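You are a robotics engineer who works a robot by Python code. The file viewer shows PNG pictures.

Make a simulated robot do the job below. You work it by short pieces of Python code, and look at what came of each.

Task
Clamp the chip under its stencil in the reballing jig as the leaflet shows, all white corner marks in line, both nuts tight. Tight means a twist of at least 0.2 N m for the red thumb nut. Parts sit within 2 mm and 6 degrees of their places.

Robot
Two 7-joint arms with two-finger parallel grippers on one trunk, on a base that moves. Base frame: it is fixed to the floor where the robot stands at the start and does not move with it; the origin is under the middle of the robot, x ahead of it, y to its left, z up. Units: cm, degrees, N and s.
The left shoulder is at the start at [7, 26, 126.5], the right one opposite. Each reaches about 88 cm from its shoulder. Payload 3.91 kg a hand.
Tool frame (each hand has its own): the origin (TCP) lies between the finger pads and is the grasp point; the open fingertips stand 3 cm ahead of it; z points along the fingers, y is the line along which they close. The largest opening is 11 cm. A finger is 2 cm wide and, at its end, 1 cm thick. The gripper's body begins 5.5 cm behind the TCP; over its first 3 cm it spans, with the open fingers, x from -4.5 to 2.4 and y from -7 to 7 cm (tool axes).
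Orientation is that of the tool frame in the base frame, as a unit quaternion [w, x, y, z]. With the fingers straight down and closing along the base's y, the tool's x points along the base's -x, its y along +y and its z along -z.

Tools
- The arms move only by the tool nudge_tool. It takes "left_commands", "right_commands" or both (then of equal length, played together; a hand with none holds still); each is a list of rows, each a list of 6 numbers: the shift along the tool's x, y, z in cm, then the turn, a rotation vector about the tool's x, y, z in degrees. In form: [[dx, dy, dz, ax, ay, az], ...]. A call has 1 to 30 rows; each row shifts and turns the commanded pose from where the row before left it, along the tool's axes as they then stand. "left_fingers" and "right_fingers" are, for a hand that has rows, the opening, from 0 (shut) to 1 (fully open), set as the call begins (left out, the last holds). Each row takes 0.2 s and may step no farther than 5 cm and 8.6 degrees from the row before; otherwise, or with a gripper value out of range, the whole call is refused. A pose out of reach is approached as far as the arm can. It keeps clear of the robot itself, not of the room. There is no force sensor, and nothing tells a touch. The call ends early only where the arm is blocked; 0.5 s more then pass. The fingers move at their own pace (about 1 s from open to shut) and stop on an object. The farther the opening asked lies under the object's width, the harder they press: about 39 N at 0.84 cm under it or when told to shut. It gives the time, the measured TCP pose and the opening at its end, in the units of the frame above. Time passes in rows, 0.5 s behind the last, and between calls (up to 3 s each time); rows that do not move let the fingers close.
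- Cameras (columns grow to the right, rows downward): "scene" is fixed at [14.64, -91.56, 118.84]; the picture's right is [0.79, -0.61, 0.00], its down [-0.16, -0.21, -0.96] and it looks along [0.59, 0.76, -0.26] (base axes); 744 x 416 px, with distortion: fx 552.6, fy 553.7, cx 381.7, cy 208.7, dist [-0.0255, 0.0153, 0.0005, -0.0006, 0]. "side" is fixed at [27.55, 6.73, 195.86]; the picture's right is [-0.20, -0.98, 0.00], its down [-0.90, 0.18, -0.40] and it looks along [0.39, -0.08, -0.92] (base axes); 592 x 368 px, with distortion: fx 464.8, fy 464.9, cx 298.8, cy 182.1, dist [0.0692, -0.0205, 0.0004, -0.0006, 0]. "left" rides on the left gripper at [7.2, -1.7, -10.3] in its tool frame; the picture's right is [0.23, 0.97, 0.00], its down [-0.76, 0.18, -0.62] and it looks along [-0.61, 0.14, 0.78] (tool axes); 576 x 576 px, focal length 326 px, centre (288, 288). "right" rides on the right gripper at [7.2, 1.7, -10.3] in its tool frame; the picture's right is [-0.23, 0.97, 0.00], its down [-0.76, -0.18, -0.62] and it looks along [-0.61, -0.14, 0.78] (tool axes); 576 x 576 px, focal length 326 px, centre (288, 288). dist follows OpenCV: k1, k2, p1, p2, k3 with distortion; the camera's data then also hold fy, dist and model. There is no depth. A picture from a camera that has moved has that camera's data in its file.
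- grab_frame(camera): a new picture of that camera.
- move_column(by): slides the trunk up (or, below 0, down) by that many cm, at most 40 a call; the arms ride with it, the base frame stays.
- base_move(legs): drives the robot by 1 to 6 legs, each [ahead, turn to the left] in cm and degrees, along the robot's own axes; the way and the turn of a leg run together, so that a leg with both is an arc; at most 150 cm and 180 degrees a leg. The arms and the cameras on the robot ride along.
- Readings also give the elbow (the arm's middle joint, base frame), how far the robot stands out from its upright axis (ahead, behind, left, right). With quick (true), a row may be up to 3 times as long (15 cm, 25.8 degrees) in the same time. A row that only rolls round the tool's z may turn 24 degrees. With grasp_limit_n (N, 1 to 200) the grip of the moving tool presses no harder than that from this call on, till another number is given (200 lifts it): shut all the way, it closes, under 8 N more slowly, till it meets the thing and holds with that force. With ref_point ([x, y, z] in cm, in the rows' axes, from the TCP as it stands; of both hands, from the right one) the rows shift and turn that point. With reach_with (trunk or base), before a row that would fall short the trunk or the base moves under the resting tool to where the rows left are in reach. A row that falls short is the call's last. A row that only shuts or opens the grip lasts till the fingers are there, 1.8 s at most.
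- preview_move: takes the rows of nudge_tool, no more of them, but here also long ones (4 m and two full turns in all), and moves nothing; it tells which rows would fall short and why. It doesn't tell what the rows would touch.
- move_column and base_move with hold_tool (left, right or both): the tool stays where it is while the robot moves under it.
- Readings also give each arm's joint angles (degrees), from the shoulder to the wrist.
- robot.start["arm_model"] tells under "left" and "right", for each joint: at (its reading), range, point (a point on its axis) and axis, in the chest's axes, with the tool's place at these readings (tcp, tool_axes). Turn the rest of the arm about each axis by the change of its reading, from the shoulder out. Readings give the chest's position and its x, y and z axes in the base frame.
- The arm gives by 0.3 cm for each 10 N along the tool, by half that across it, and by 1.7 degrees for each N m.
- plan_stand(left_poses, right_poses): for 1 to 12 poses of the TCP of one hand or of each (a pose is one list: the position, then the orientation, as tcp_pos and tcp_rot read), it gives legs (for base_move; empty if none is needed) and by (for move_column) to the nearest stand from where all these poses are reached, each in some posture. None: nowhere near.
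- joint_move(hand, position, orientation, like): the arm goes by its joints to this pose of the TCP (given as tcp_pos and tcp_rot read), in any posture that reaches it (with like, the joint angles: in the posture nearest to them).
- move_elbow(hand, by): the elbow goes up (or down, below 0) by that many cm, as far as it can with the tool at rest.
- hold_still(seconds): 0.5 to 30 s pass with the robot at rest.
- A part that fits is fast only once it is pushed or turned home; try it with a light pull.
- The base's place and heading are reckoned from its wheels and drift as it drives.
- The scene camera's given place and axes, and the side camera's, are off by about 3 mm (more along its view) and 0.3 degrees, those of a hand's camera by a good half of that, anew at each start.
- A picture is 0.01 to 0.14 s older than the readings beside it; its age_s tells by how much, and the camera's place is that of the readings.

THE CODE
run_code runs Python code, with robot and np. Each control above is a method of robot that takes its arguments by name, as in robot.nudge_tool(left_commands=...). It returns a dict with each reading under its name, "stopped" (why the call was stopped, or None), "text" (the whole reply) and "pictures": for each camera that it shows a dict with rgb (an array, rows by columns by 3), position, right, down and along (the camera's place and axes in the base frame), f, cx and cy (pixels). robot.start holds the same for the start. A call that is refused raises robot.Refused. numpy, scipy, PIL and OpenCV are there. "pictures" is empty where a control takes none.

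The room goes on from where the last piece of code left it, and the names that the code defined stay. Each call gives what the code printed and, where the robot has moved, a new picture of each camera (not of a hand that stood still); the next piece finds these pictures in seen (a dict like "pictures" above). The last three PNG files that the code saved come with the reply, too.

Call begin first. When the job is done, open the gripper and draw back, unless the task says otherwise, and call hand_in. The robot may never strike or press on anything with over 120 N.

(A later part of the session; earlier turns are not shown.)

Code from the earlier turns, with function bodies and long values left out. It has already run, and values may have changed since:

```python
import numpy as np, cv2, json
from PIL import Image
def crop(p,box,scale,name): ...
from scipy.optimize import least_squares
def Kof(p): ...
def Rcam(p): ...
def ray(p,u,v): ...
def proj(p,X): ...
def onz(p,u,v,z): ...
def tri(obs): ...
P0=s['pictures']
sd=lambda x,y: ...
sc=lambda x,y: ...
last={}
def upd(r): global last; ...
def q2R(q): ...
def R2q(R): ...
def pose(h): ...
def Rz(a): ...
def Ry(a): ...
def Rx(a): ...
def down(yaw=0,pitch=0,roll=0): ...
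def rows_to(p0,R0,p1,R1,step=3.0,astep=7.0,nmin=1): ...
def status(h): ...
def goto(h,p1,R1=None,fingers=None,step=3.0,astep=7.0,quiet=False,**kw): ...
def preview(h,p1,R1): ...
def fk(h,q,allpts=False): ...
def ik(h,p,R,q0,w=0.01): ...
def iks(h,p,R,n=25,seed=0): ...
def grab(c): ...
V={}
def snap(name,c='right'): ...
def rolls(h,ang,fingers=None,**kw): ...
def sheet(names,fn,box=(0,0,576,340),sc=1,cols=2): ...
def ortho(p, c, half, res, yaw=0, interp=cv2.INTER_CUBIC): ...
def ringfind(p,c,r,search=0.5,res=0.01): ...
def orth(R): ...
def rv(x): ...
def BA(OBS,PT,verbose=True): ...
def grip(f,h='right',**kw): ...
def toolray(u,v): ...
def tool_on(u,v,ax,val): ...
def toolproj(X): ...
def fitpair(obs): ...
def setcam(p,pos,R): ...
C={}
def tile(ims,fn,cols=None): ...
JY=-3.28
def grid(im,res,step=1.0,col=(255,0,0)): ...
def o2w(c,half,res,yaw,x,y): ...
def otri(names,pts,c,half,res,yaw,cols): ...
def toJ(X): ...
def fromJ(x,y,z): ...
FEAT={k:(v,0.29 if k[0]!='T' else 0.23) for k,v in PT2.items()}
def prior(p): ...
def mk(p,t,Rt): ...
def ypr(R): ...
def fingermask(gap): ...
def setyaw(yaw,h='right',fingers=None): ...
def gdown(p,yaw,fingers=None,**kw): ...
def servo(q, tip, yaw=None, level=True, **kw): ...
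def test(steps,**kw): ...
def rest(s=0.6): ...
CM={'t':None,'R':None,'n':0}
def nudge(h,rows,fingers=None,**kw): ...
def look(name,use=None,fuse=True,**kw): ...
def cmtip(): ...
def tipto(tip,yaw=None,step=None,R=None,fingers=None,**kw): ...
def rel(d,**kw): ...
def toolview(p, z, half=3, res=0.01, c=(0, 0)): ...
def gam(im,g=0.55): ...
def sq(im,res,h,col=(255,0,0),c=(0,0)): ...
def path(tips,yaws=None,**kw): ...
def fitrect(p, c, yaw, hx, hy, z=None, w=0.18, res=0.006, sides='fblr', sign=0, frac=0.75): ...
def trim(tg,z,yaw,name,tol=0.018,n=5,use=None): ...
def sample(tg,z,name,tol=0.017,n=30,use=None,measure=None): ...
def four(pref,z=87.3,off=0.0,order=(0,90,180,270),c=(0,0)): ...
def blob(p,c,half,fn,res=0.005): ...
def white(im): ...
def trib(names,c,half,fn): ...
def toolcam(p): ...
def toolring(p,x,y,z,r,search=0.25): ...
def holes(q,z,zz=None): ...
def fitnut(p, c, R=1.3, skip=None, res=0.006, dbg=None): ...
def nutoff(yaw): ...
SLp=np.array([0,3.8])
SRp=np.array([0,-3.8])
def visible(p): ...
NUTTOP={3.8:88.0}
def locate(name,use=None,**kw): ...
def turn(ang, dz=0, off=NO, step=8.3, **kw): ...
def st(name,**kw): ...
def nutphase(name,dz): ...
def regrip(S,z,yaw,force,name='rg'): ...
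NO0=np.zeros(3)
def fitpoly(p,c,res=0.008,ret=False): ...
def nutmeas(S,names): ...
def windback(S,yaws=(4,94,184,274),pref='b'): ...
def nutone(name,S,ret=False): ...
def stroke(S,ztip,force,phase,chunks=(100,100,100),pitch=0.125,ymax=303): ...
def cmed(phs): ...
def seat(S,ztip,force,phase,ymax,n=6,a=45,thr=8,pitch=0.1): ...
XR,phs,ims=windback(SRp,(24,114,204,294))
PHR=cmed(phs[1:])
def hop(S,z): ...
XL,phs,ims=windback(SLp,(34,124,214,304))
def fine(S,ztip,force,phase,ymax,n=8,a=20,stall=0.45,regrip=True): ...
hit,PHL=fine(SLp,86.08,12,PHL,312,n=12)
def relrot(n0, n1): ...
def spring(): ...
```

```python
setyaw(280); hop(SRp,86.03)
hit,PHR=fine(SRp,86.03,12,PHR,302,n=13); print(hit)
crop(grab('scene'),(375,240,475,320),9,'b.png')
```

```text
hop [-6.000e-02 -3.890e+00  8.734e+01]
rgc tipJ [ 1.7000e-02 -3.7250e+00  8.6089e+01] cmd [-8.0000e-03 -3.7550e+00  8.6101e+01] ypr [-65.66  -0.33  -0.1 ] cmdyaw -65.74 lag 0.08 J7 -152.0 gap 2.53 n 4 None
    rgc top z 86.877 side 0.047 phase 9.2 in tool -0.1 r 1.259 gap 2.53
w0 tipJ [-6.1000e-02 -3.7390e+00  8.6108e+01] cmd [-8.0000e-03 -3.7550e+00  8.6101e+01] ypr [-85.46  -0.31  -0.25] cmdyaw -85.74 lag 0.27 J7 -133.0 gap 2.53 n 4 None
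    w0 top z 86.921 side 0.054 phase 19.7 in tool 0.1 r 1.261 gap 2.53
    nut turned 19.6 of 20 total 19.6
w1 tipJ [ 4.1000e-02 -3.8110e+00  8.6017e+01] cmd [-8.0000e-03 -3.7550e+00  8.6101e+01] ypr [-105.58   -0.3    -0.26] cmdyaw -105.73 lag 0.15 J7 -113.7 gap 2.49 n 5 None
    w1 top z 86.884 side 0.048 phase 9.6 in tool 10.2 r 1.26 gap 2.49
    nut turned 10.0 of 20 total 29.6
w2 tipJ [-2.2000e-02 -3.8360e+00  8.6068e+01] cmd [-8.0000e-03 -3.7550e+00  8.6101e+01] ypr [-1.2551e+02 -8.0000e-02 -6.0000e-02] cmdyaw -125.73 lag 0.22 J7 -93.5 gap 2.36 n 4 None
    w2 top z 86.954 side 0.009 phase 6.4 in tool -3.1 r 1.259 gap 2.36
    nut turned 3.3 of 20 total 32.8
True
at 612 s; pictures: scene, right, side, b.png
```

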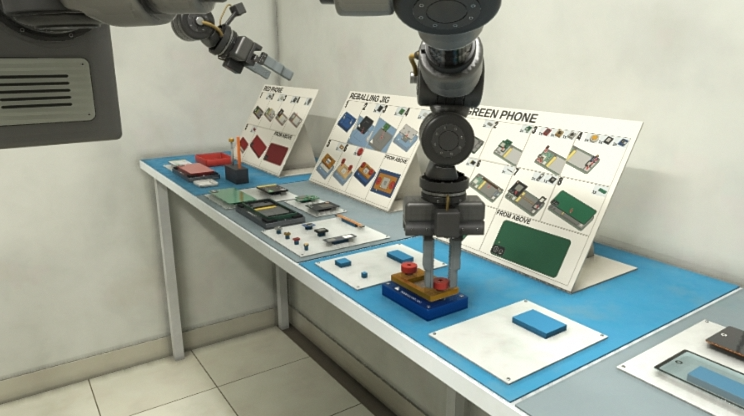

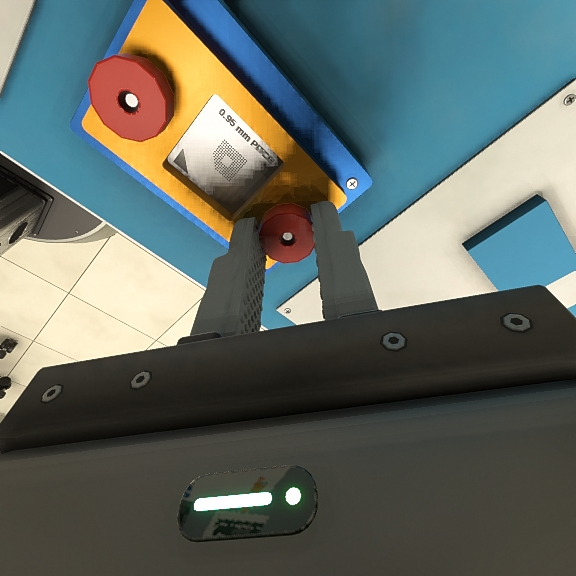

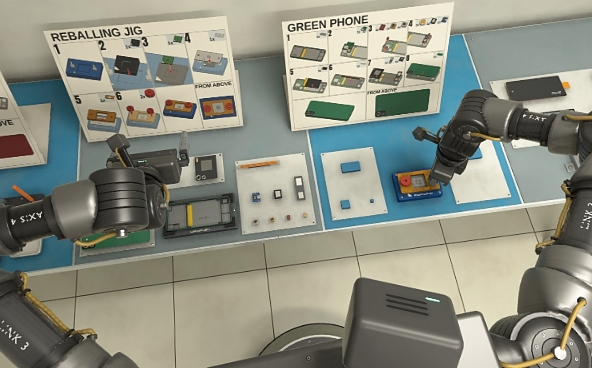

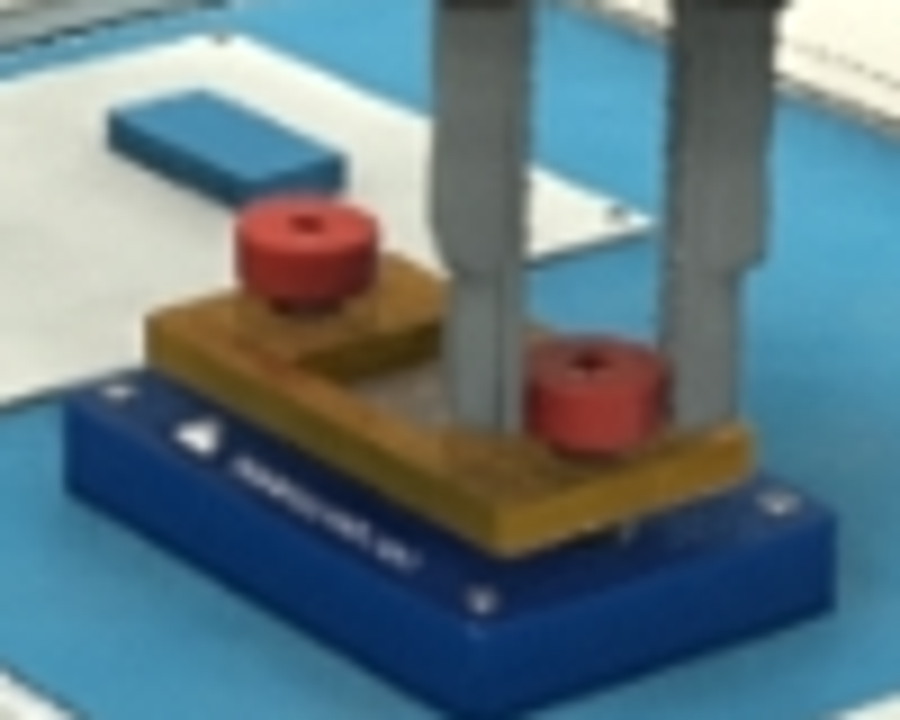

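```python
def fkyaw(q): return ypr(fk('right',q['J'])[1])[0]
def wrap(a): return (a+180)%360-180
def tighten(S,ztip,force,phase,ymax,n=8,a=6,regrip=True,maxlag=0.9):
    if regrip:
        yaw=(phase-15-ymax)%30-30+ymax
        if last['right_finger_gap']<3.2: grip(0.33)
        setyaw(yaw); CM['n']=0; tipto(fromJ(*S,ztip),yaw); look('rg',verbose=False); tipto(fromJ(*S,ztip),yaw); look('rg',verbose=False)
        q=C['rg']; print('free: cam-cmd',wrap(ypr(q['R'])[0]-ypr(CM['R'])[0]).round(2),'cam-fk',wrap(ypr(q['R'])[0]-fkyaw(q)).round(2))
        grip(0,grasp_limit_n=force)
    p0=None; tot=0; slow=0
    for i in range(n+1):
        if i: turn(a,0,NO0,step=2)
        rest(0.5); snap('x'); q=locate('x',verbose=False); cc,p1,r=fitpoly(q,fromJ(*S,NUTTOP[S[1]])); y=ypr(q['R'])[0]
        d=0 if p0 is None else (p0-p1+10)%30-10; p0=p1; tot+=d; lag=wrap(y-ypr(CM['R'])[0])
        print(i,'nut turned %.1f total %.1f | lag %.2f cam-fk %.2f | gap %.2f'%(d,tot,lag,wrap(y-fkyaw(q)),q['gap']),last['stopped'])
        if i and d<0.3*a: slow+=1
        if lag>maxlag or slow>=2 or last['stopped']: break
    return p1
NUTTOP[-3.8]=86.85; NUTTOP[3.8]=86.89
PHR=tighten(SRp,86.0,25,PHR,110)
```

```text
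free: cam-cmd 0.08 cam-fk 0.06
0 nut turned 0.0 total 0.0 | lag 0.05 cam-fk 0.13 | gap 2.48 None
1 nut turned 5.9 total 5.9 | lag 0.40 cam-fk 0.00 | gap 2.48 None
2 nut turned 5.8 total 11.6 | lag 0.38 cam-fk -0.05 | gap 2.48 None
3 nut turned 5.7 total 17.4 | lag 0.25 cam-fk 0.04 | gap 2.48 None
4 nut turned 5.8 total 23.2 | lag 0.45 cam-fk 0.02 | gap 2.48 None
5 nut turned 4.6 total 27.8 | lag 0.08 cam-fk -0.05 | gap 2.48 None
6 nut turned 6.6 total 34.4 | lag 0.13 cam-fk -0.00 | gap 2.48 None
7 nut turned 5.6 total 39.9 | lag 0.35 cam-fk 0.08 | gap 2.46 None
8 nut turned 6.4 total 46.3 | lag 0.11 cam-fk -0.02 | gap 2.46 None
at 629 s; pictures: scene, right, side
```

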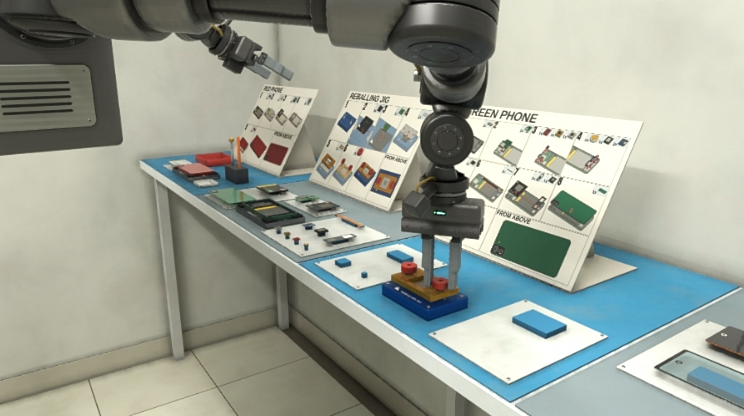

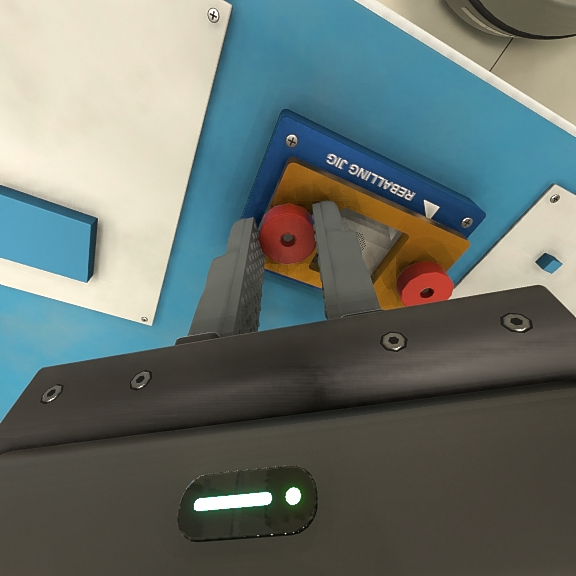

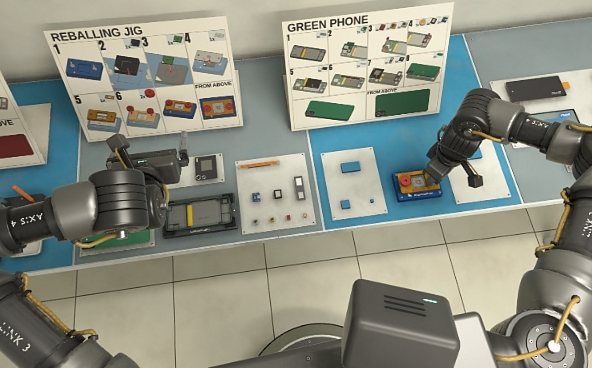

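```python
spring()
hop(SLp,86.03)
PHL=tighten(SLp,86.03,25,PHL,300)
spring()
```

```text
sa tipJ [-2.9000e-02 -3.8260e+00  8.6018e+01] cmd [ 2.1000e-02 -3.8430e+00  8.6041e+01] ypr [33.54  0.09  0.22] cmdyaw 33.44 lag 0.1 J7 104.7 gap 2.46 n 6 None
sb tipJ [-4.1000e-02 -3.9040e+00  8.5982e+01] cmd [ 2.1000e-02 -3.8430e+00  8.6041e+01] ypr [33.53  0.13  0.22] cmdyaw 33.44 lag 0.1 J7 104.6 gap 3.58 n 6 None
   rel move [-0.015 -0.073 -0.05 ] rot [ 0.019 -0.007 -0.004] sd yaw 0.012 pts 5 dJ7 -0.1 -> twist 0.00 N m
hop [5.00e-02 3.79e+00 8.73e+01]
free: cam-cmd 0.01 cam-fk 0.02
0 nut turned 0.0 total 0.0 | lag -0.00 cam-fk 0.01 | gap 2.51 None
1 nut turned 5.8 total 5.8 | lag 0.36 cam-fk -0.04 | gap 2.51 None
2 nut turned 5.6 total 11.4 | lag 0.36 cam-fk -0.06 | gap 2.51 None
3 nut turned 5.8 total 17.1 | lag 0.03 cam-fk 0.09 | gap 2.51 None
4 nut turned 6.4 total 23.6 | lag 0.18 cam-fk 0.05 | gap 2.51 None
5 nut turned 5.8 total 29.4 | lag 0.08 cam-fk 0.03 | gap 2.51 None
6 nut turned 6.1 total 35.5 | lag 0.12 cam-fk -0.02 | gap 2.51 None
7 nut turned 5.8 total 41.2 | lag 0.14 cam-fk 0.00 | gap 2.51 None
8 nut turned 6.1 total 47.3 | lag 0.09 cam-fk -0.02 | gap 2.51 None
sa tipJ [-1.7000e-02  3.8000e+00  8.6021e+01] cmd [2.0000e-02 3.8160e+00 8.6059e+01] ypr [-109.28    0.21   -0.23] cmdyaw -109.3 lag 0.02 J7 -98.3 gap 2.51 n 8 None
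sb tipJ [-3.0000e-03  3.8200e+00  8.6023e+01] cmd [2.0000e-02 3.8160e+00 8.6059e+01] ypr [-109.22    0.22   -0.25] cmdyaw -109.3 lag 0.09 J7 -98.3 gap 3.58 n 8 None
   rel move [-0.004 -0.025 -0.069] rot [ 0.16   0.043 -0.03 ] sd yaw 0.074 pts 3 dJ7 0.0 -> twist 0.02 N m
at 656 s; pictures: scene, right, side
```

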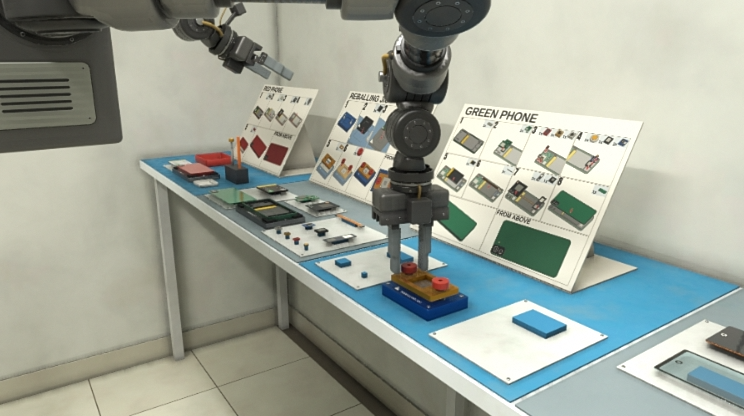

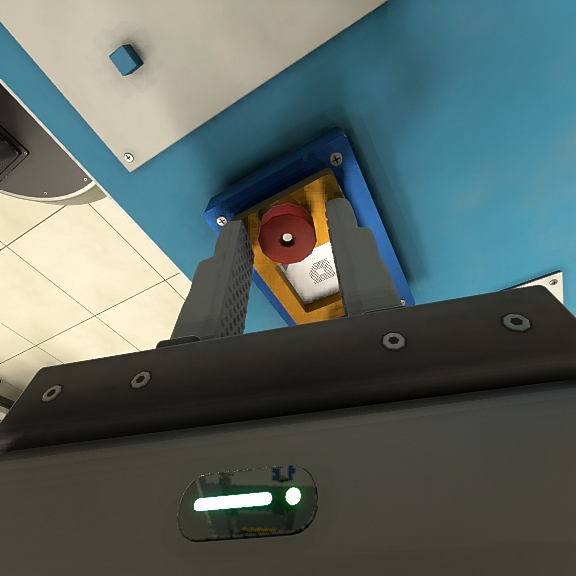

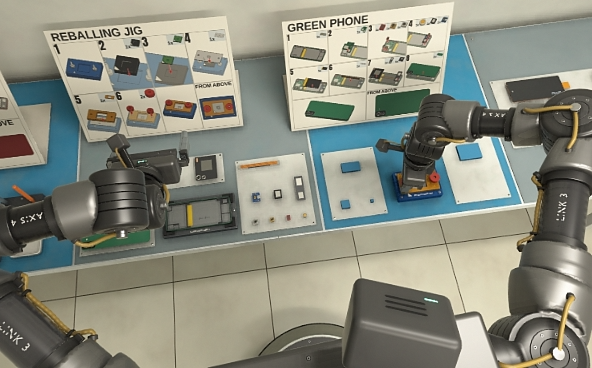

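```python
yaw=(PHL-15-280)%30-30+280; tipto(fromJ(*SLp,86.0),yaw); CM['n']=0; look('rg',verbose=False); tipto(fromJ(*SLp,86.0),yaw); q=look('rg',verbose=False)
grip(0,grasp_limit_n=12); q=st('pl'); z0=q['tip'][2]; b0=z0-cmtip()[2]
for i in range(10):
    rel([0,0,0.1]); snap('pl'); qa=locate('pl',verbose=False); rest(0.8); snap('pl'); q=locate('pl',verbose=False)
    print('cmd %.2f tip at once %.3f after rest %.3f -> pull %.1f N / %.1f N gap %.2f'%(cmtip()[2],qa['tip'][2],q['tip'][2],(cmtip()[2]-qa['tip'][2])/0.03,(cmtip()[2]-q['tip'][2])/0.03,q['gap']))
    if q['tip'][2]>z0+0.3: break
rel([0,0,q['tip'][2]-cmtip()[2]],step=0.15); grip(0.33)
```

```text
pl tipJ [-3.2000e-02  3.7130e+00  8.6007e+01] cmd [1.1000e-02 3.8040e+00 8.5969e+01] ypr [-1.0912e+02 -3.0000e-02  1.7000e-01] cmdyaw -109.24 lag 0.12 J7 -98.3 gap 2.54 n 8 None
cmd 86.07 tip at once 85.996 after rest 85.994 -> pull 2.4 N / 2.5 N gap 2.54
cmd 86.17 tip at once 86.018 after rest 86.011 -> pull 5.0 N / 5.3 N gap 2.54
cmd 86.27 tip at once 86.007 after rest 86.014 -> pull 8.7 N / 8.5 N gap 2.54
cmd 86.37 tip at once 86.003 after rest 86.016 -> pull 12.2 N / 11.8 N gap 2.54
cmd 86.47 tip at once 86.012 after rest 86.011 -> pull 15.2 N / 15.3 N gap 2.54
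cmd 86.57 tip at once 86.111 after rest 86.158 -> pull 15.3 N / 13.7 N gap 2.53
cmd 86.67 tip at once 86.189 after rest 86.307 -> pull 16.0 N / 12.1 N gap 2.54
at 671 s; pictures: scene, side
```

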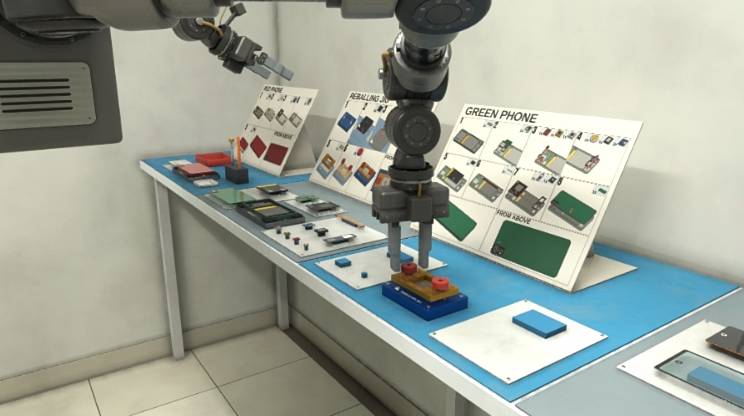

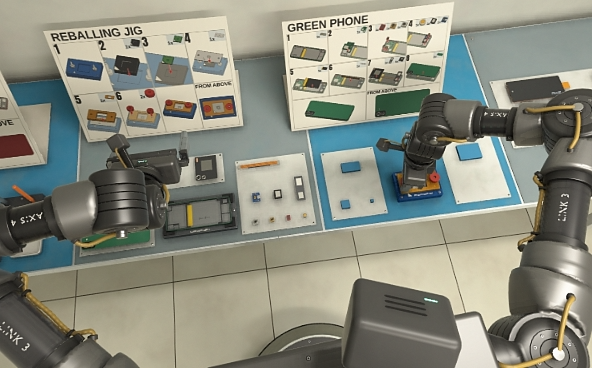

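```python
PHL=tighten(SLp,86.0,25,PHL,280,n=8,a=8)
spring()
```

```text
free: cam-cmd 0.04 cam-fk -0.07
0 nut turned 0.0 total 0.0 | lag 0.01 cam-fk -0.17 | gap 2.50 None
1 nut turned 6.1 total 6.1 | lag 0.06 cam-fk -0.06 | gap 2.51 None
2 nut turned 3.3 total 9.4 | lag -0.04 cam-fk 0.07 | gap 2.48 None
3 nut turned -2.6 total 6.8 | lag -0.23 cam-fk 0.08 | gap 2.38 None
4 nut turned 3.5 total 10.3 | lag 0.19 cam-fk 0.03 | gap 2.33 None
5 nut turned 7.8 total 18.1 | lag 0.04 cam-fk -0.03 | gap 2.33 None
6 nut turned 8.1 total 26.3 | lag 0.39 cam-fk -0.04 | gap 2.33 None
7 nut turned 7.4 total 33.7 | lag -0.05 cam-fk -0.11 | gap 2.33 None
8 nut turned 3.4 total 37.1 | lag 0.14 cam-fk 0.02 | gap 2.33 None
sa tipJ [-8.1000e-02  3.7740e+00  8.6038e+01] cmd [2.3000e-02 3.7560e+00 8.5973e+01] ypr [-1.7313e+02  9.0000e-02  2.0000e-02] cmdyaw -173.2 lag 0.07 J7 -36.5 gap 2.33 n 5 None
sb tipJ [7.2000e-02 3.6980e+00 8.6125e+01] cmd [2.3000e-02 3.7560e+00 8.5973e+01] ypr [-173.17   -0.29    0.29] cmdyaw -173.2 lag 0.03 J7 -36.3 gap 3.63 n 5 None
   rel move [ 0.137 -0.067  0.075] rot [-0.354 -0.265  0.029] sd yaw 0.014 pts 4 dJ7 0.2 -> twist -0.02 N m
at 690 s; pictures: scene, right, side
```

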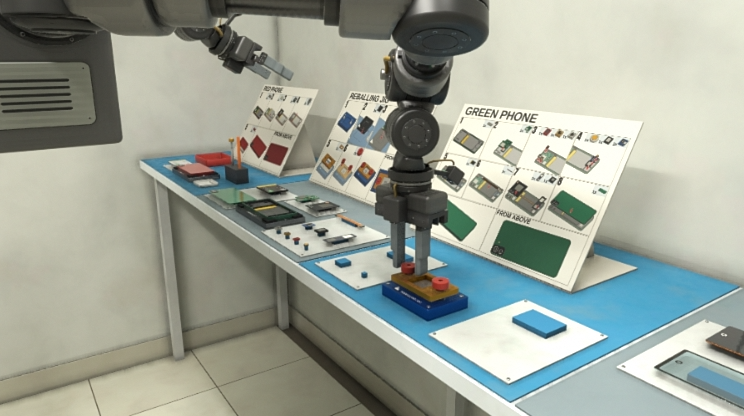

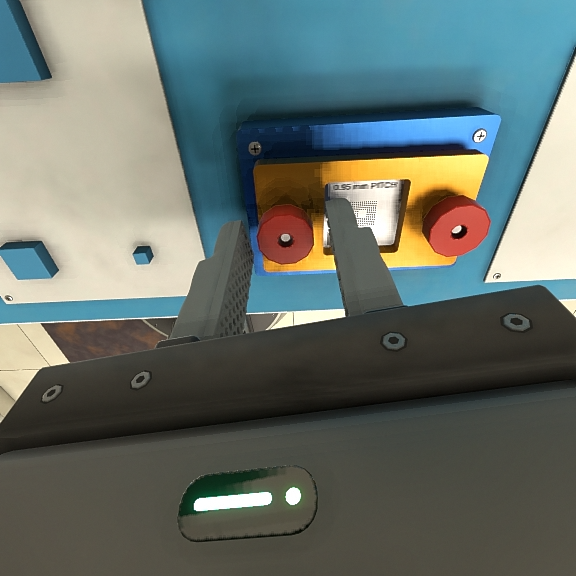

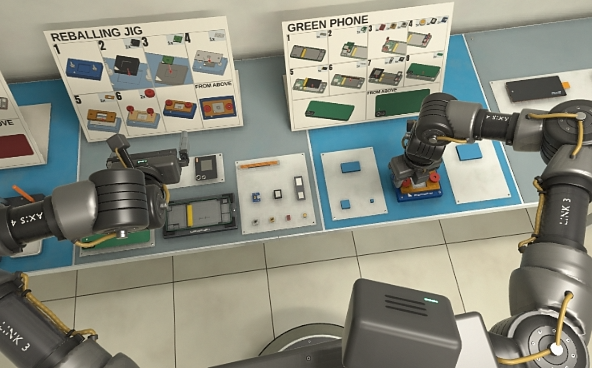

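```python
def probe(S,n,a,rows=1):
    y0=None
    for i in range(n+1):
        r=nudge('right',[[0,0,0,0,0,a/rows if i else 0]]*rows); c=ypr(CM['R'])[0]
        out=[wrap(ypr(fk('right',last['right_joint angles'])[1])[0]-c)]
        if 'right' in r['pictures']:
            p=dict(r['pictures']['right']); p['tcp'],p['Rt']=pose('right'); p['J']=list(last['right_joint angles']); p['gap']=last['right_finger_gap']; V['x']=p
            out.append(wrap(ypr(locate('x',verbose=False)['R'])[0]-c))
        rest(1.0); snap('x'); q=locate('x',verbose=False); cc,p1,_=fitpoly(q,fromJ(*S,NUTTOP[S[1]]))
        print(i,'lag at once (joints, camera)',np.round(out,2),'after rest %.2f %.2f'%(wrap(fkyaw(q)-c),wrap(ypr(q['R'])[0]-c)),'nut phase %.1f gap %.2f'%(p1,q['gap']))
    return p1
y=ypr(CM['R'])[0]; CM['n']=0; look('rg',verbose=False); tipto(fromJ(*SLp,86.0),y+3); look('rg',verbose=False); tipto(fromJ(*SLp,86.0),y+3); look('rg',verbose=False)
grip(0,grasp_limit_n=25)
PHL=probe(SLp,8,1.0)
```

```text
0 lag at once (joints, camera) [0.08] after rest 0.09 0.08 nut phase 13.4 gap 2.32
1 lag at once (joints, camera) [0.49] after rest 0.29 0.14 nut phase 12.2 gap 2.35
2 lag at once (joints, camera) [0.6] after rest 0.30 0.21 nut phase 11.4 gap 2.35
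3 lag at once (joints, camera) [0.8] after rest 0.31 0.36 nut phase 14.9 gap 2.35
4 lag at once (joints, camera) [0.6] after rest 0.19 0.11 nut phase 13.7 gap 2.35
5 lag at once (joints, camera) [0.7] after rest 0.30 0.26 nut phase 12.8 gap 2.35
6 lag at once (joints, camera) [0.8] after rest 0.29 0.20 nut phase 11.8 gap 2.34
7 lag at once (joints, camera) [0.69] after rest 0.28 0.35 nut phase 10.9 gap 2.34
8 lag at once (joints, camera) [0.88] after rest 0.31 0.32 nut phase 10.2 gap 2.34
at 707 s; pictures: scene, right, side
```

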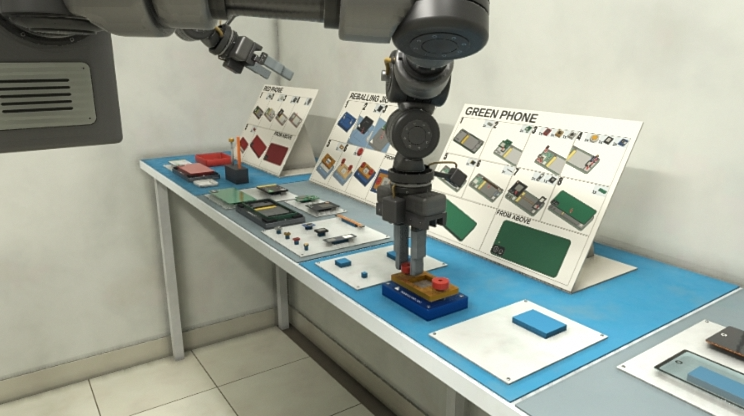

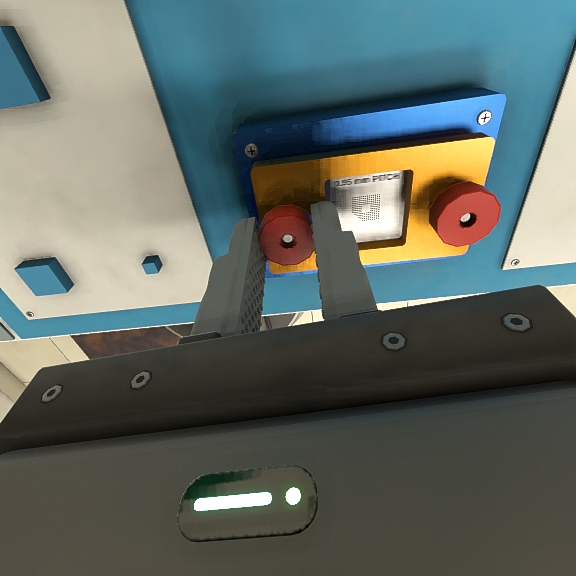

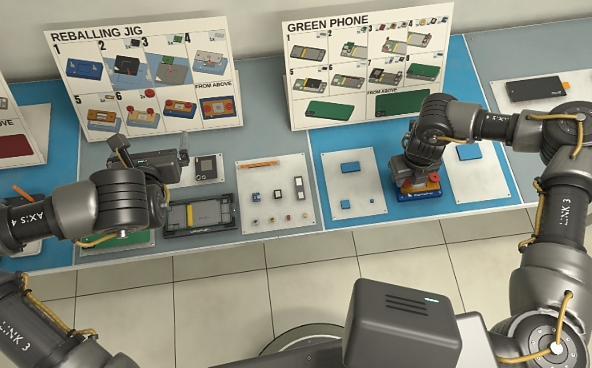

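```python
grip(0.33); probe(SLp,6,1.0)
```

```text
0 lag at once (joints, camera) [0.31] after rest 0.31 0.28 nut phase 9.0 gap 3.64
1 lag at once (joints, camera) [0.11] after rest 0.02 0.02 nut phase 9.1 gap 3.64
2 lag at once (joints, camera) [0.02] after rest 0.02 -0.01 nut phase 8.4 gap 3.64
3 lag at once (joints, camera) [0.03] after rest 0.03 -0.01 nut phase 8.1 gap 3.64
4 lag at once (joints, camera) [0.05] after rest 0.05 0.03 nut phase 10.0 gap 3.64
5 lag at once (joints, camera) [0.05] after rest 0.05 0.00 nut phase 8.8 gap 3.64
6 lag at once (joints, camera) [0.05] after rest 0.05 0.06 nut phase 7.9 gap 3.64
at 717 s; pictures: scene, right, side
```

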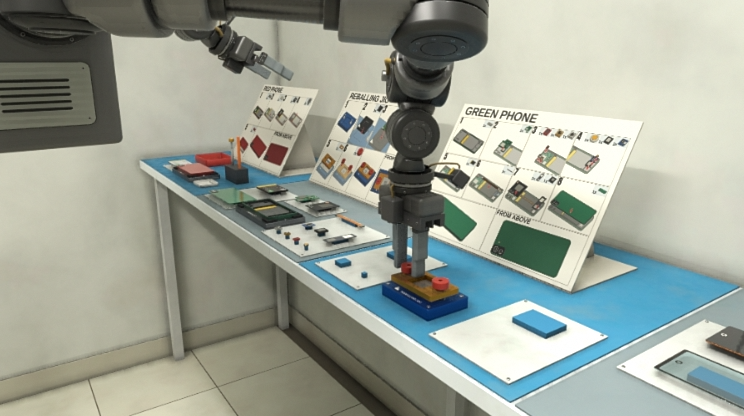

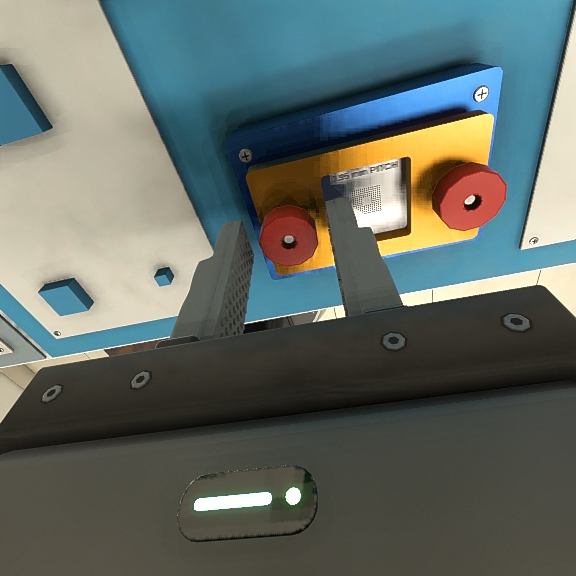

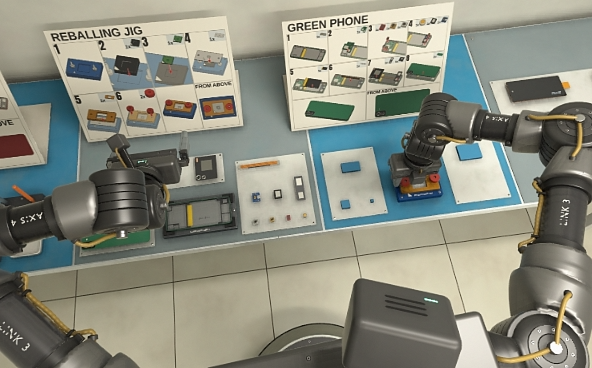

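```python
def gauge(S,n,a,target=0.85):
    lags=[]; p0=None
    for i in range(n+1):
        nudge('right',[[0,0,0,0,0,a/2 if i else 0]]*2); c=ypr(CM['R'])[0]
        l0=wrap(ypr(fk('right',last['right_joint angles'])[1])[0]-c)
        rest(1.0); snap('x'); q=locate('x',verbose=False); cc,p1,_=fitpoly(q,fromJ(*S,NUTTOP[S[1]])); l1=wrap(fkyaw(q)-c)
        print(i,'lag at once %.2f after rest %.2f nut phase %.1f gap %.2f'%(l0,l1,p1,q['gap']))
        if i: lags.append(l0)
        if len(lags)>=2 and min(lags[-2:])>target: break
    return p1
hop(SRp,86.0)
yaw=(PHR-15-150)%30-30+150; tipto(fromJ(*SRp,86.0),yaw); CM['n']=0; look('rg',verbose=False); tipto(fromJ(*SRp,86.0),yaw); q=look('rg',verbose=False)
print('free lag',wrap(fkyaw(q)-ypr(CM['R'])[0]))
grip(0,grasp_limit_n=25)
PHR=gauge(SRp,14,4)
```

```text
hop [ 1.000e-02 -3.770e+00  8.727e+01]
free lag 0.11581183879576429
0 lag at once 0.12 after rest 0.12 nut phase 17.1 gap 2.50
1 lag at once 0.32 after rest -0.08 nut phase 12.7 gap 2.50
2 lag at once 0.32 after rest 0.02 nut phase 8.7 gap 2.50
3 lag at once 0.31 after rest 0.01 nut phase 5.4 gap 2.50
4 lag at once 0.31 after rest -0.09 nut phase 1.3 gap 2.50
5 lag at once 0.31 after rest -0.08 nut phase 0.3 gap 2.48
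6 lag at once -0.07 after rest -0.19 nut phase 29.7 gap 2.47
7 lag at once 0.12 after rest -0.08 nut phase 29.8 gap 2.46
8 lag at once 0.22 after rest -0.19 nut phase 28.9 gap 2.41
9 lag at once -0.08 after rest -0.18 nut phase 27.9 gap 2.39
10 lag at once 0.31 after rest 0.12 nut phase 27.8 gap 2.30
11 lag at once 0.50 after rest 0.02 nut phase 0.0 gap 2.30
12 lag at once 0.06 after rest 0.06 nut phase 25.8 gap 2.30
13 lag at once 0.45 after rest 0.07 nut phase 22.2 gap 2.30
14 lag at once 0.45 after rest 0.06 nut phase 20.6 gap 2.30
at 752 s; pictures: scene, right, side
```

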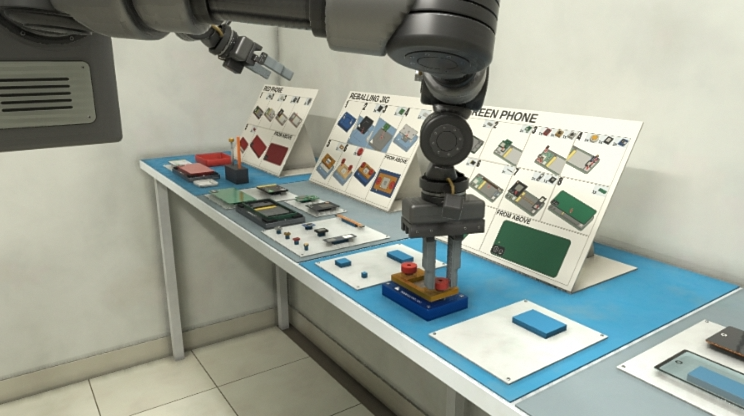

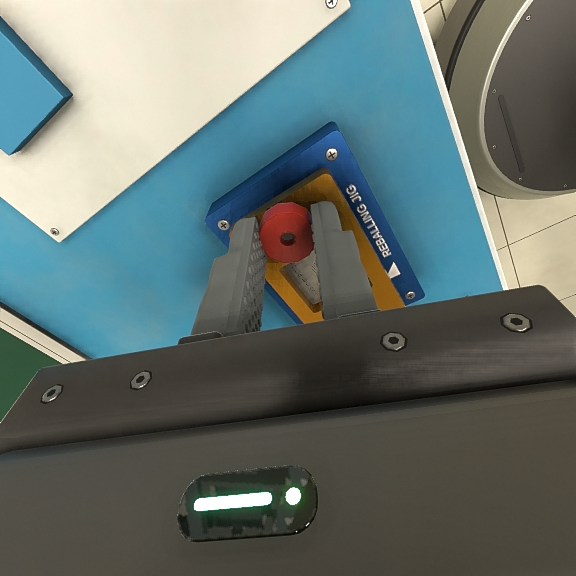

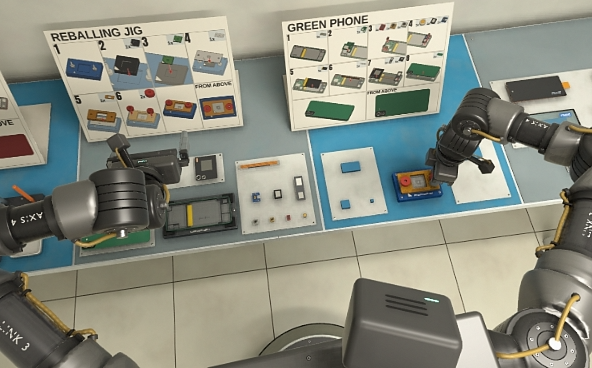

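```python
PHR=gauge(SRp,7,4,target=0.8)
PHR=probe(SRp,5,1.0)
```

```text
0 lag at once 0.06 after rest 0.06 nut phase 18.4 gap 2.30
1 lag at once 0.25 after rest 0.05 nut phase 16.9 gap 2.30
2 lag at once 0.46 after rest 0.06 nut phase 10.5 gap 2.30
3 lag at once 0.67 after rest 0.08 nut phase 9.6 gap 2.30
4 lag at once 0.60 after rest 0.20 nut phase 2.2 gap 2.30
5 lag at once 0.41 after rest 0.01 nut phase 22.3 gap 2.30
6 lag at once 0.53 after rest 0.13 nut phase 19.0 gap 2.30
7 lag at once 0.73 after rest 0.03 nut phase 14.4 gap 2.30
0 lag at once (joints, camera) [0.02] after rest -0.08 -0.03 nut phase 19.9 gap 2.30
1 lag at once (joints, camera) [0.52] after rest 0.12 0.11 nut phase 13.1 gap 2.30
2 lag at once (joints, camera) [0.83] after rest 0.23 0.28 nut phase 12.5 gap 2.30
3 lag at once (joints, camera) [0.62] after rest 0.23 0.25 nut phase 11.7 gap 2.30
4 lag at once (joints, camera) [0.72] after rest 0.23 0.21 nut phase 10.6 gap 2.30
5 lag at once (joints, camera) [0.42] after rest 0.12 0.14 nut phase 10.0 gap 2.30
at 773 s; pictures: scene, right, side
```

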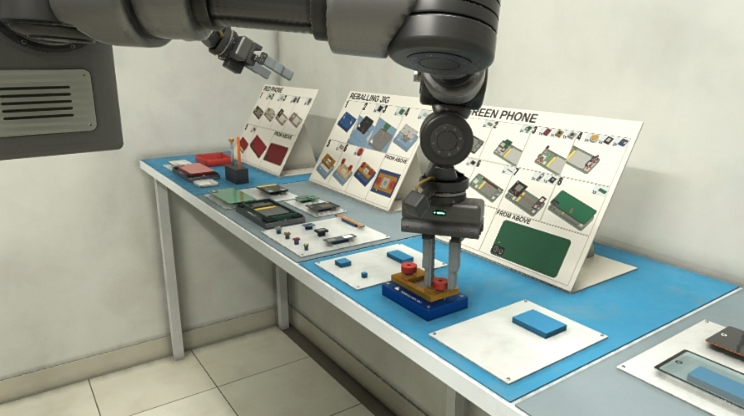

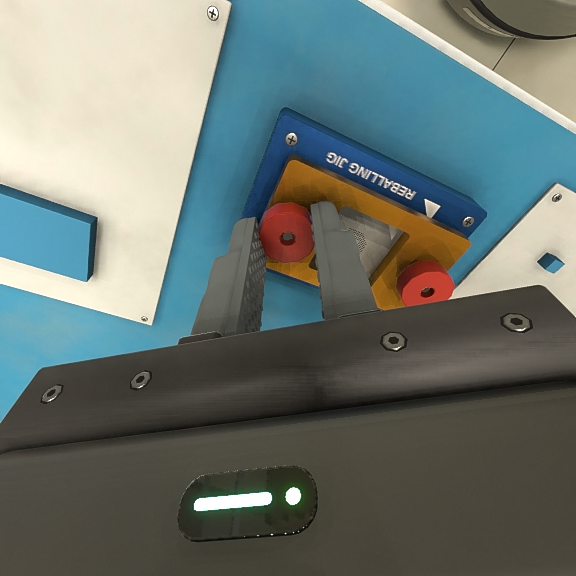

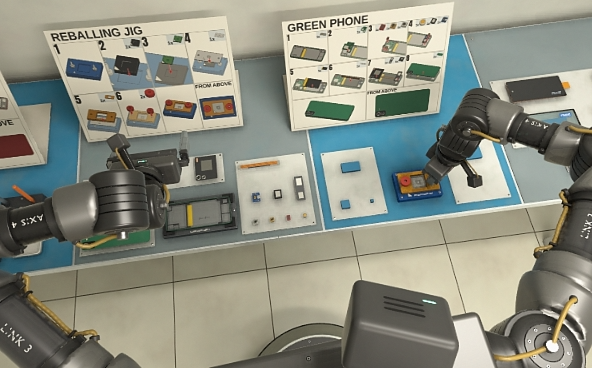

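```python
grip(0.33); q=st('e0'); print('right phase',fitpoly(q,fromJ(*SRp,NUTTOP[-3.8]))[1])
setyaw(181.8); hop(SLp,86.0); tipto(fromJ(*SLp,86.0),181.8); CM['n']=0; look('rg',verbose=False); tipto(fromJ(*SLp,86.0),181.8); q=look('rg',verbose=False)
print('left phase',fitpoly(q,fromJ(*SLp,NUTTOP[3.8]))[1])
grip(0,grasp_limit_n=25); PHL=probe(SLp,5,1.0)
grip(0.33)
```

```text
e0 tipJ [ 3.90e-02 -3.73e+00  8.60e+01] cmd [-1.3000e-02 -3.7700e+00  8.6015e+01] ypr [ 3.317e+01 -2.000e-02 -1.000e-02] cmdyaw 33.31 lag -0.13 J7 105.3 gap 3.64 n 6 None
right phase 9.305306422956235
hop [-1.000e-02  3.740e+00  8.731e+01]
left phase 9.056333738293318
0 lag at once (joints, camera) [0.01] after rest 0.01 -0.07 nut phase 9.6 gap 2.31
1 lag at once (joints, camera) [0.71] after rest 0.13 0.05 nut phase 12.9 gap 2.31
2 lag at once (joints, camera) [0.64] after rest 0.24 0.18 nut phase 7.7 gap 2.31
3 lag at once (joints, camera) [0.55] after rest 0.07 0.01 nut phase 10.8 gap 2.31
4 lag at once (joints, camera) [0.58] after rest 0.18 0.12 nut phase 10.0 gap 2.31
5 lag at once (joints, camera) [0.68] after rest 0.09 0.12 nut phase 8.8 gap 2.31
at 795 s; pictures: scene, right, side
```

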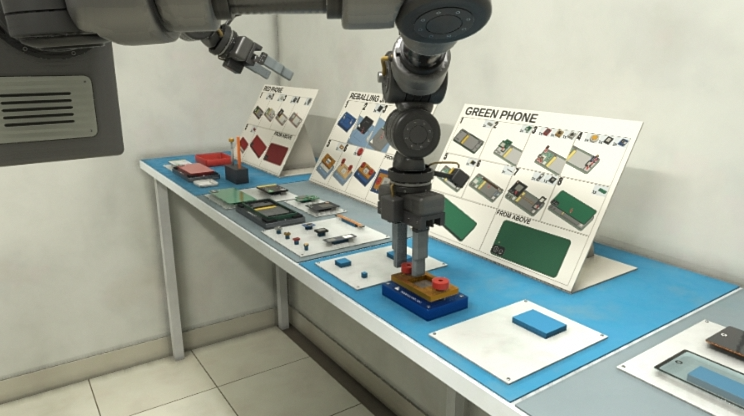

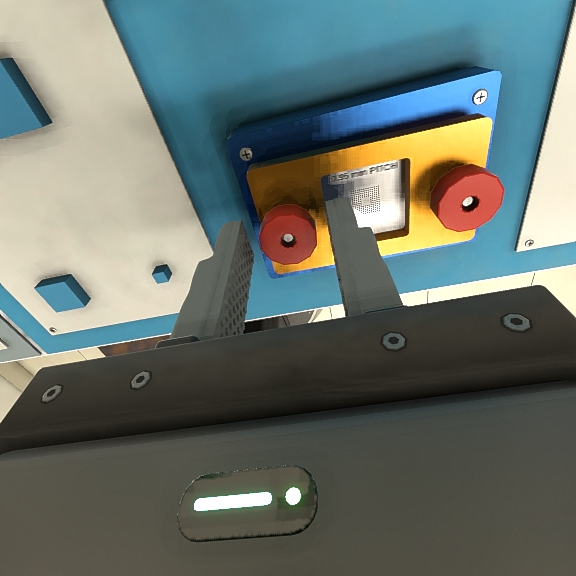

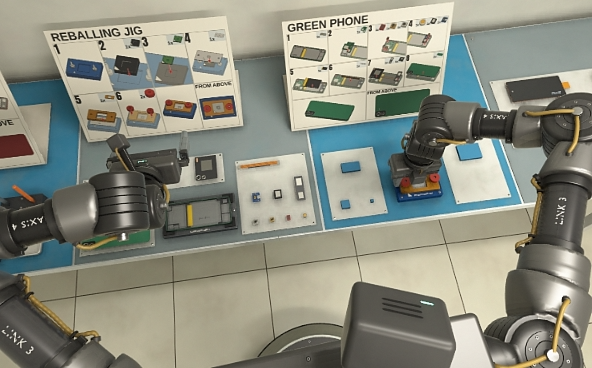

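```python
rel([0,0,88.6-cmtip()[2]]); grip(1.0,grasp_limit_n=200)
NQ=four('z',88.8,1.0,order=(270,180,90,0))
for S in(SLp,SRp): nutmeas(S,NQ)
for n in NQ:
    c,y,h,e=fitrect(C[n],fromJ(0,0,85.45),JY,1.9,1.9,w=0.15); print(n,'frame window',toJ(c).round(3),round(y-JY,2),h,e)
tile([ortho(C[n],fromJ(0,0,84.6),(4.4,6.4),0.02,JY) for n in NQ],'a.png',2)
crop(grab('scene'),(375,240,475,320),9,'b.png')
```

```text
nut top [-1.5000e-02  3.8010e+00  8.6887e+01] phases [np.float64(5.5), np.float64(3.7), np.float64(4.2), np.float64(4.2)] res 0.2
nut top [-2.0000e-02 -3.8010e+00  8.6903e+01] phases [np.float64(11.5), np.float64(11.6), np.float64(12.0), np.float64(11.6)] res 0.4
z0 frame window [-2.000e-02  7.400e-02  8.545e+01] -0.61 [1.899 1.89 ] 0.002
z90 frame window [3.000e-03 4.300e-02 8.545e+01] -0.95 [1.889 1.898] 0.009
z180 frame window [ 2.200e-02 -1.700e-02  8.545e+01] -0.83 [1.897 1.812] 0.003
z270 frame window [6.600e-02 7.300e-02 8.545e+01] -0.36 [1.818 1.891] 0.007
at 810 s; pictures: scene, right, side, a.png, b.png
```

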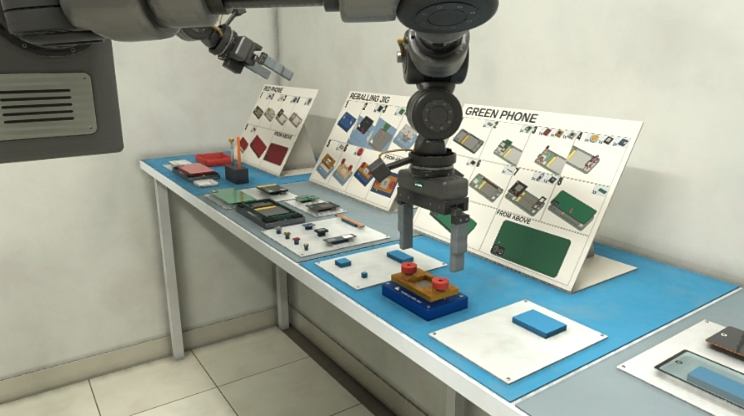

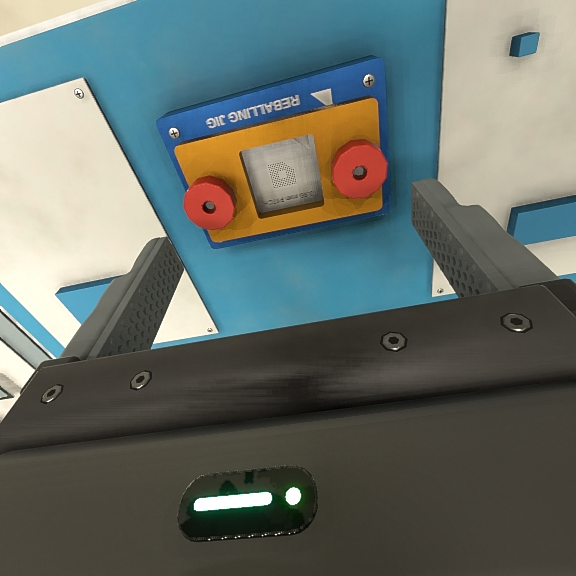

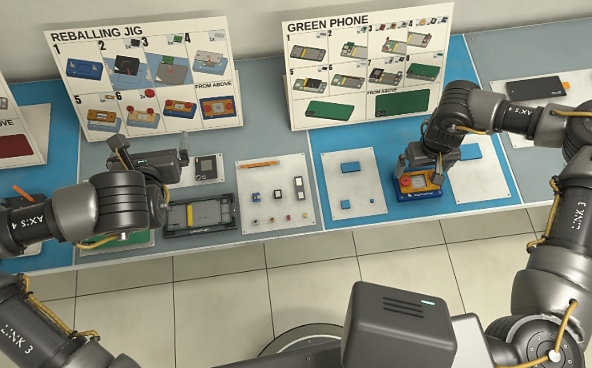

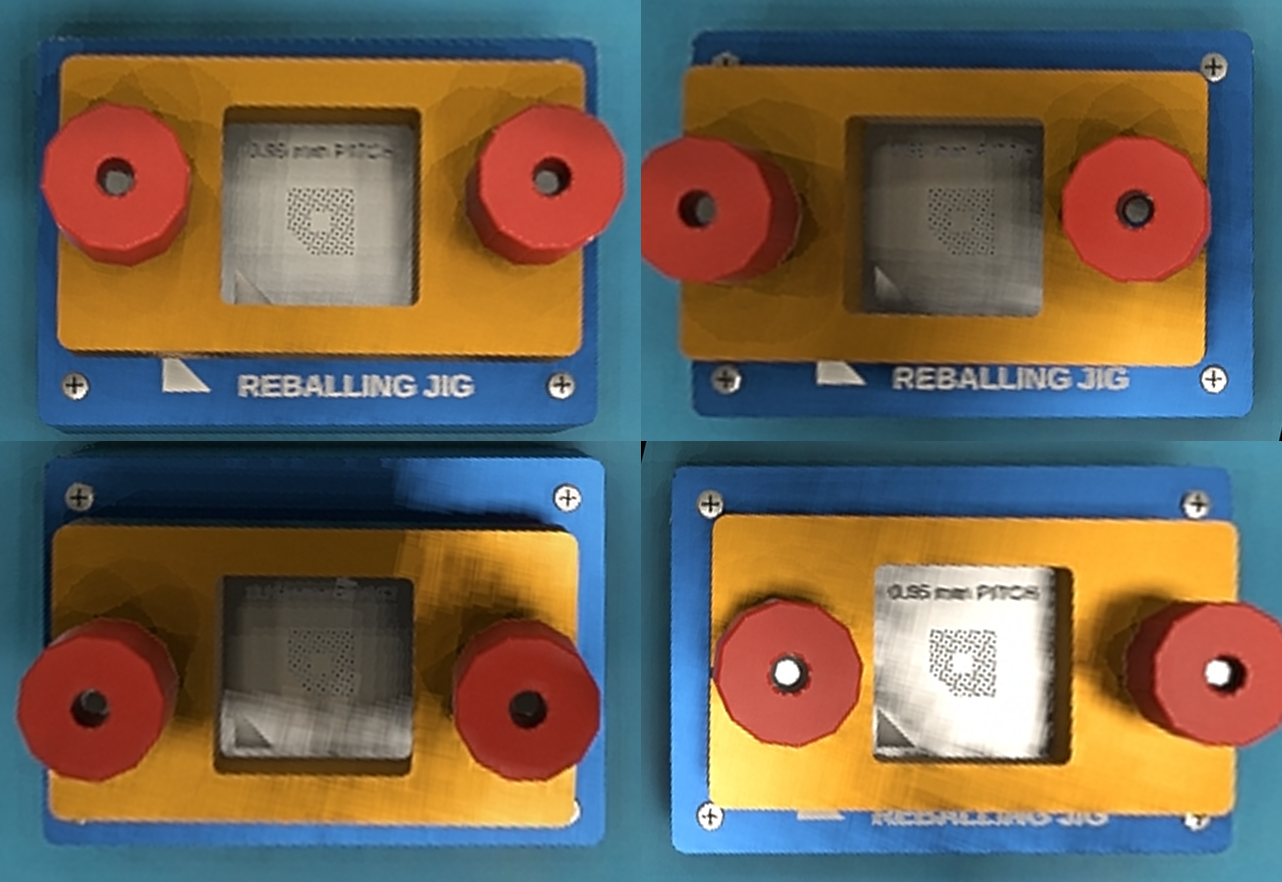

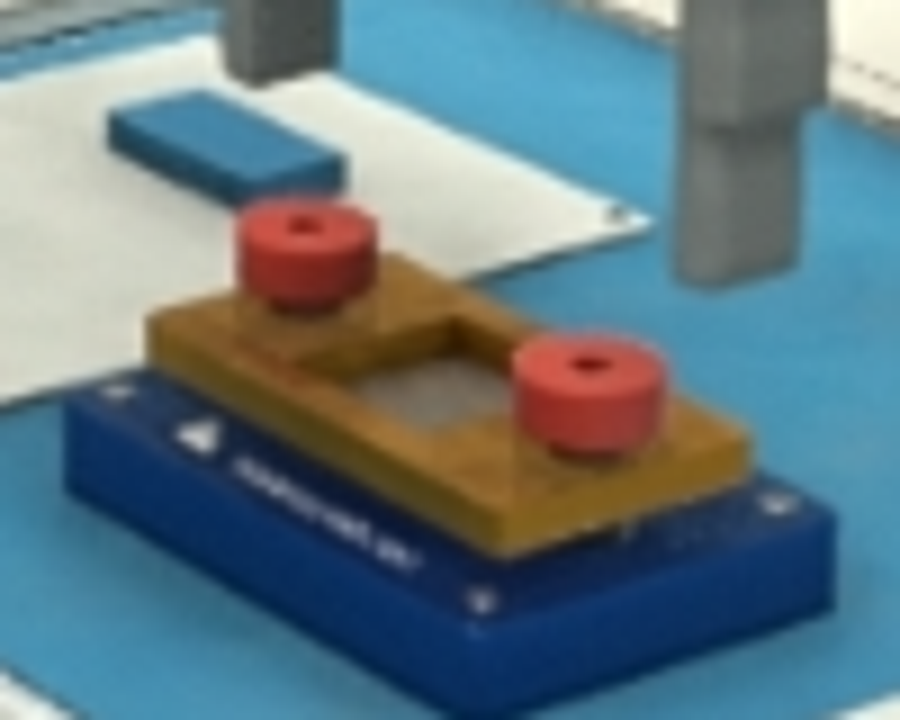

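```python
for i in range(2):
    q=look('y',verbose=False); print([round(fitpoly(q,fromJ(*S,86.89))[1],1) for S in(SLp,SRp)])
    if i==0: rest(20)
rel([0,0,8]); tipto([60,-36,104],20); status('right'); status('left')
sc_=grab('scene'); sd_=grab('side')
tile([np.asarray(Image.fromarray(p['rgb']).resize((744,416))) for p in(P0['scene'],sc_,P0['side'],sd_)],'a.png',2)
```

```text
[np.float64(6.0), np.float64(11.9)]
[np.float64(5.5), np.float64(12.1)]
right t 834.9 pos [ 60.02 -36.24 106.97] yaw,pitch,roll [20.15  0.13  0.09] gap 10.98 J [123.2, 54.2, -121.6, 127.5, -75.4, 12.4, 139.4] stopped None
left t 834.9 pos [ 74.16  25.92 115.89] yaw,pitch,roll [177.64 -59.91   0.49] gap 11.02 J [107.7, 44.3, -98.5, 136.3, -81.8, -48.4, -1.7] stopped None
at 835 s; pictures: scene, right, side, a.png
```

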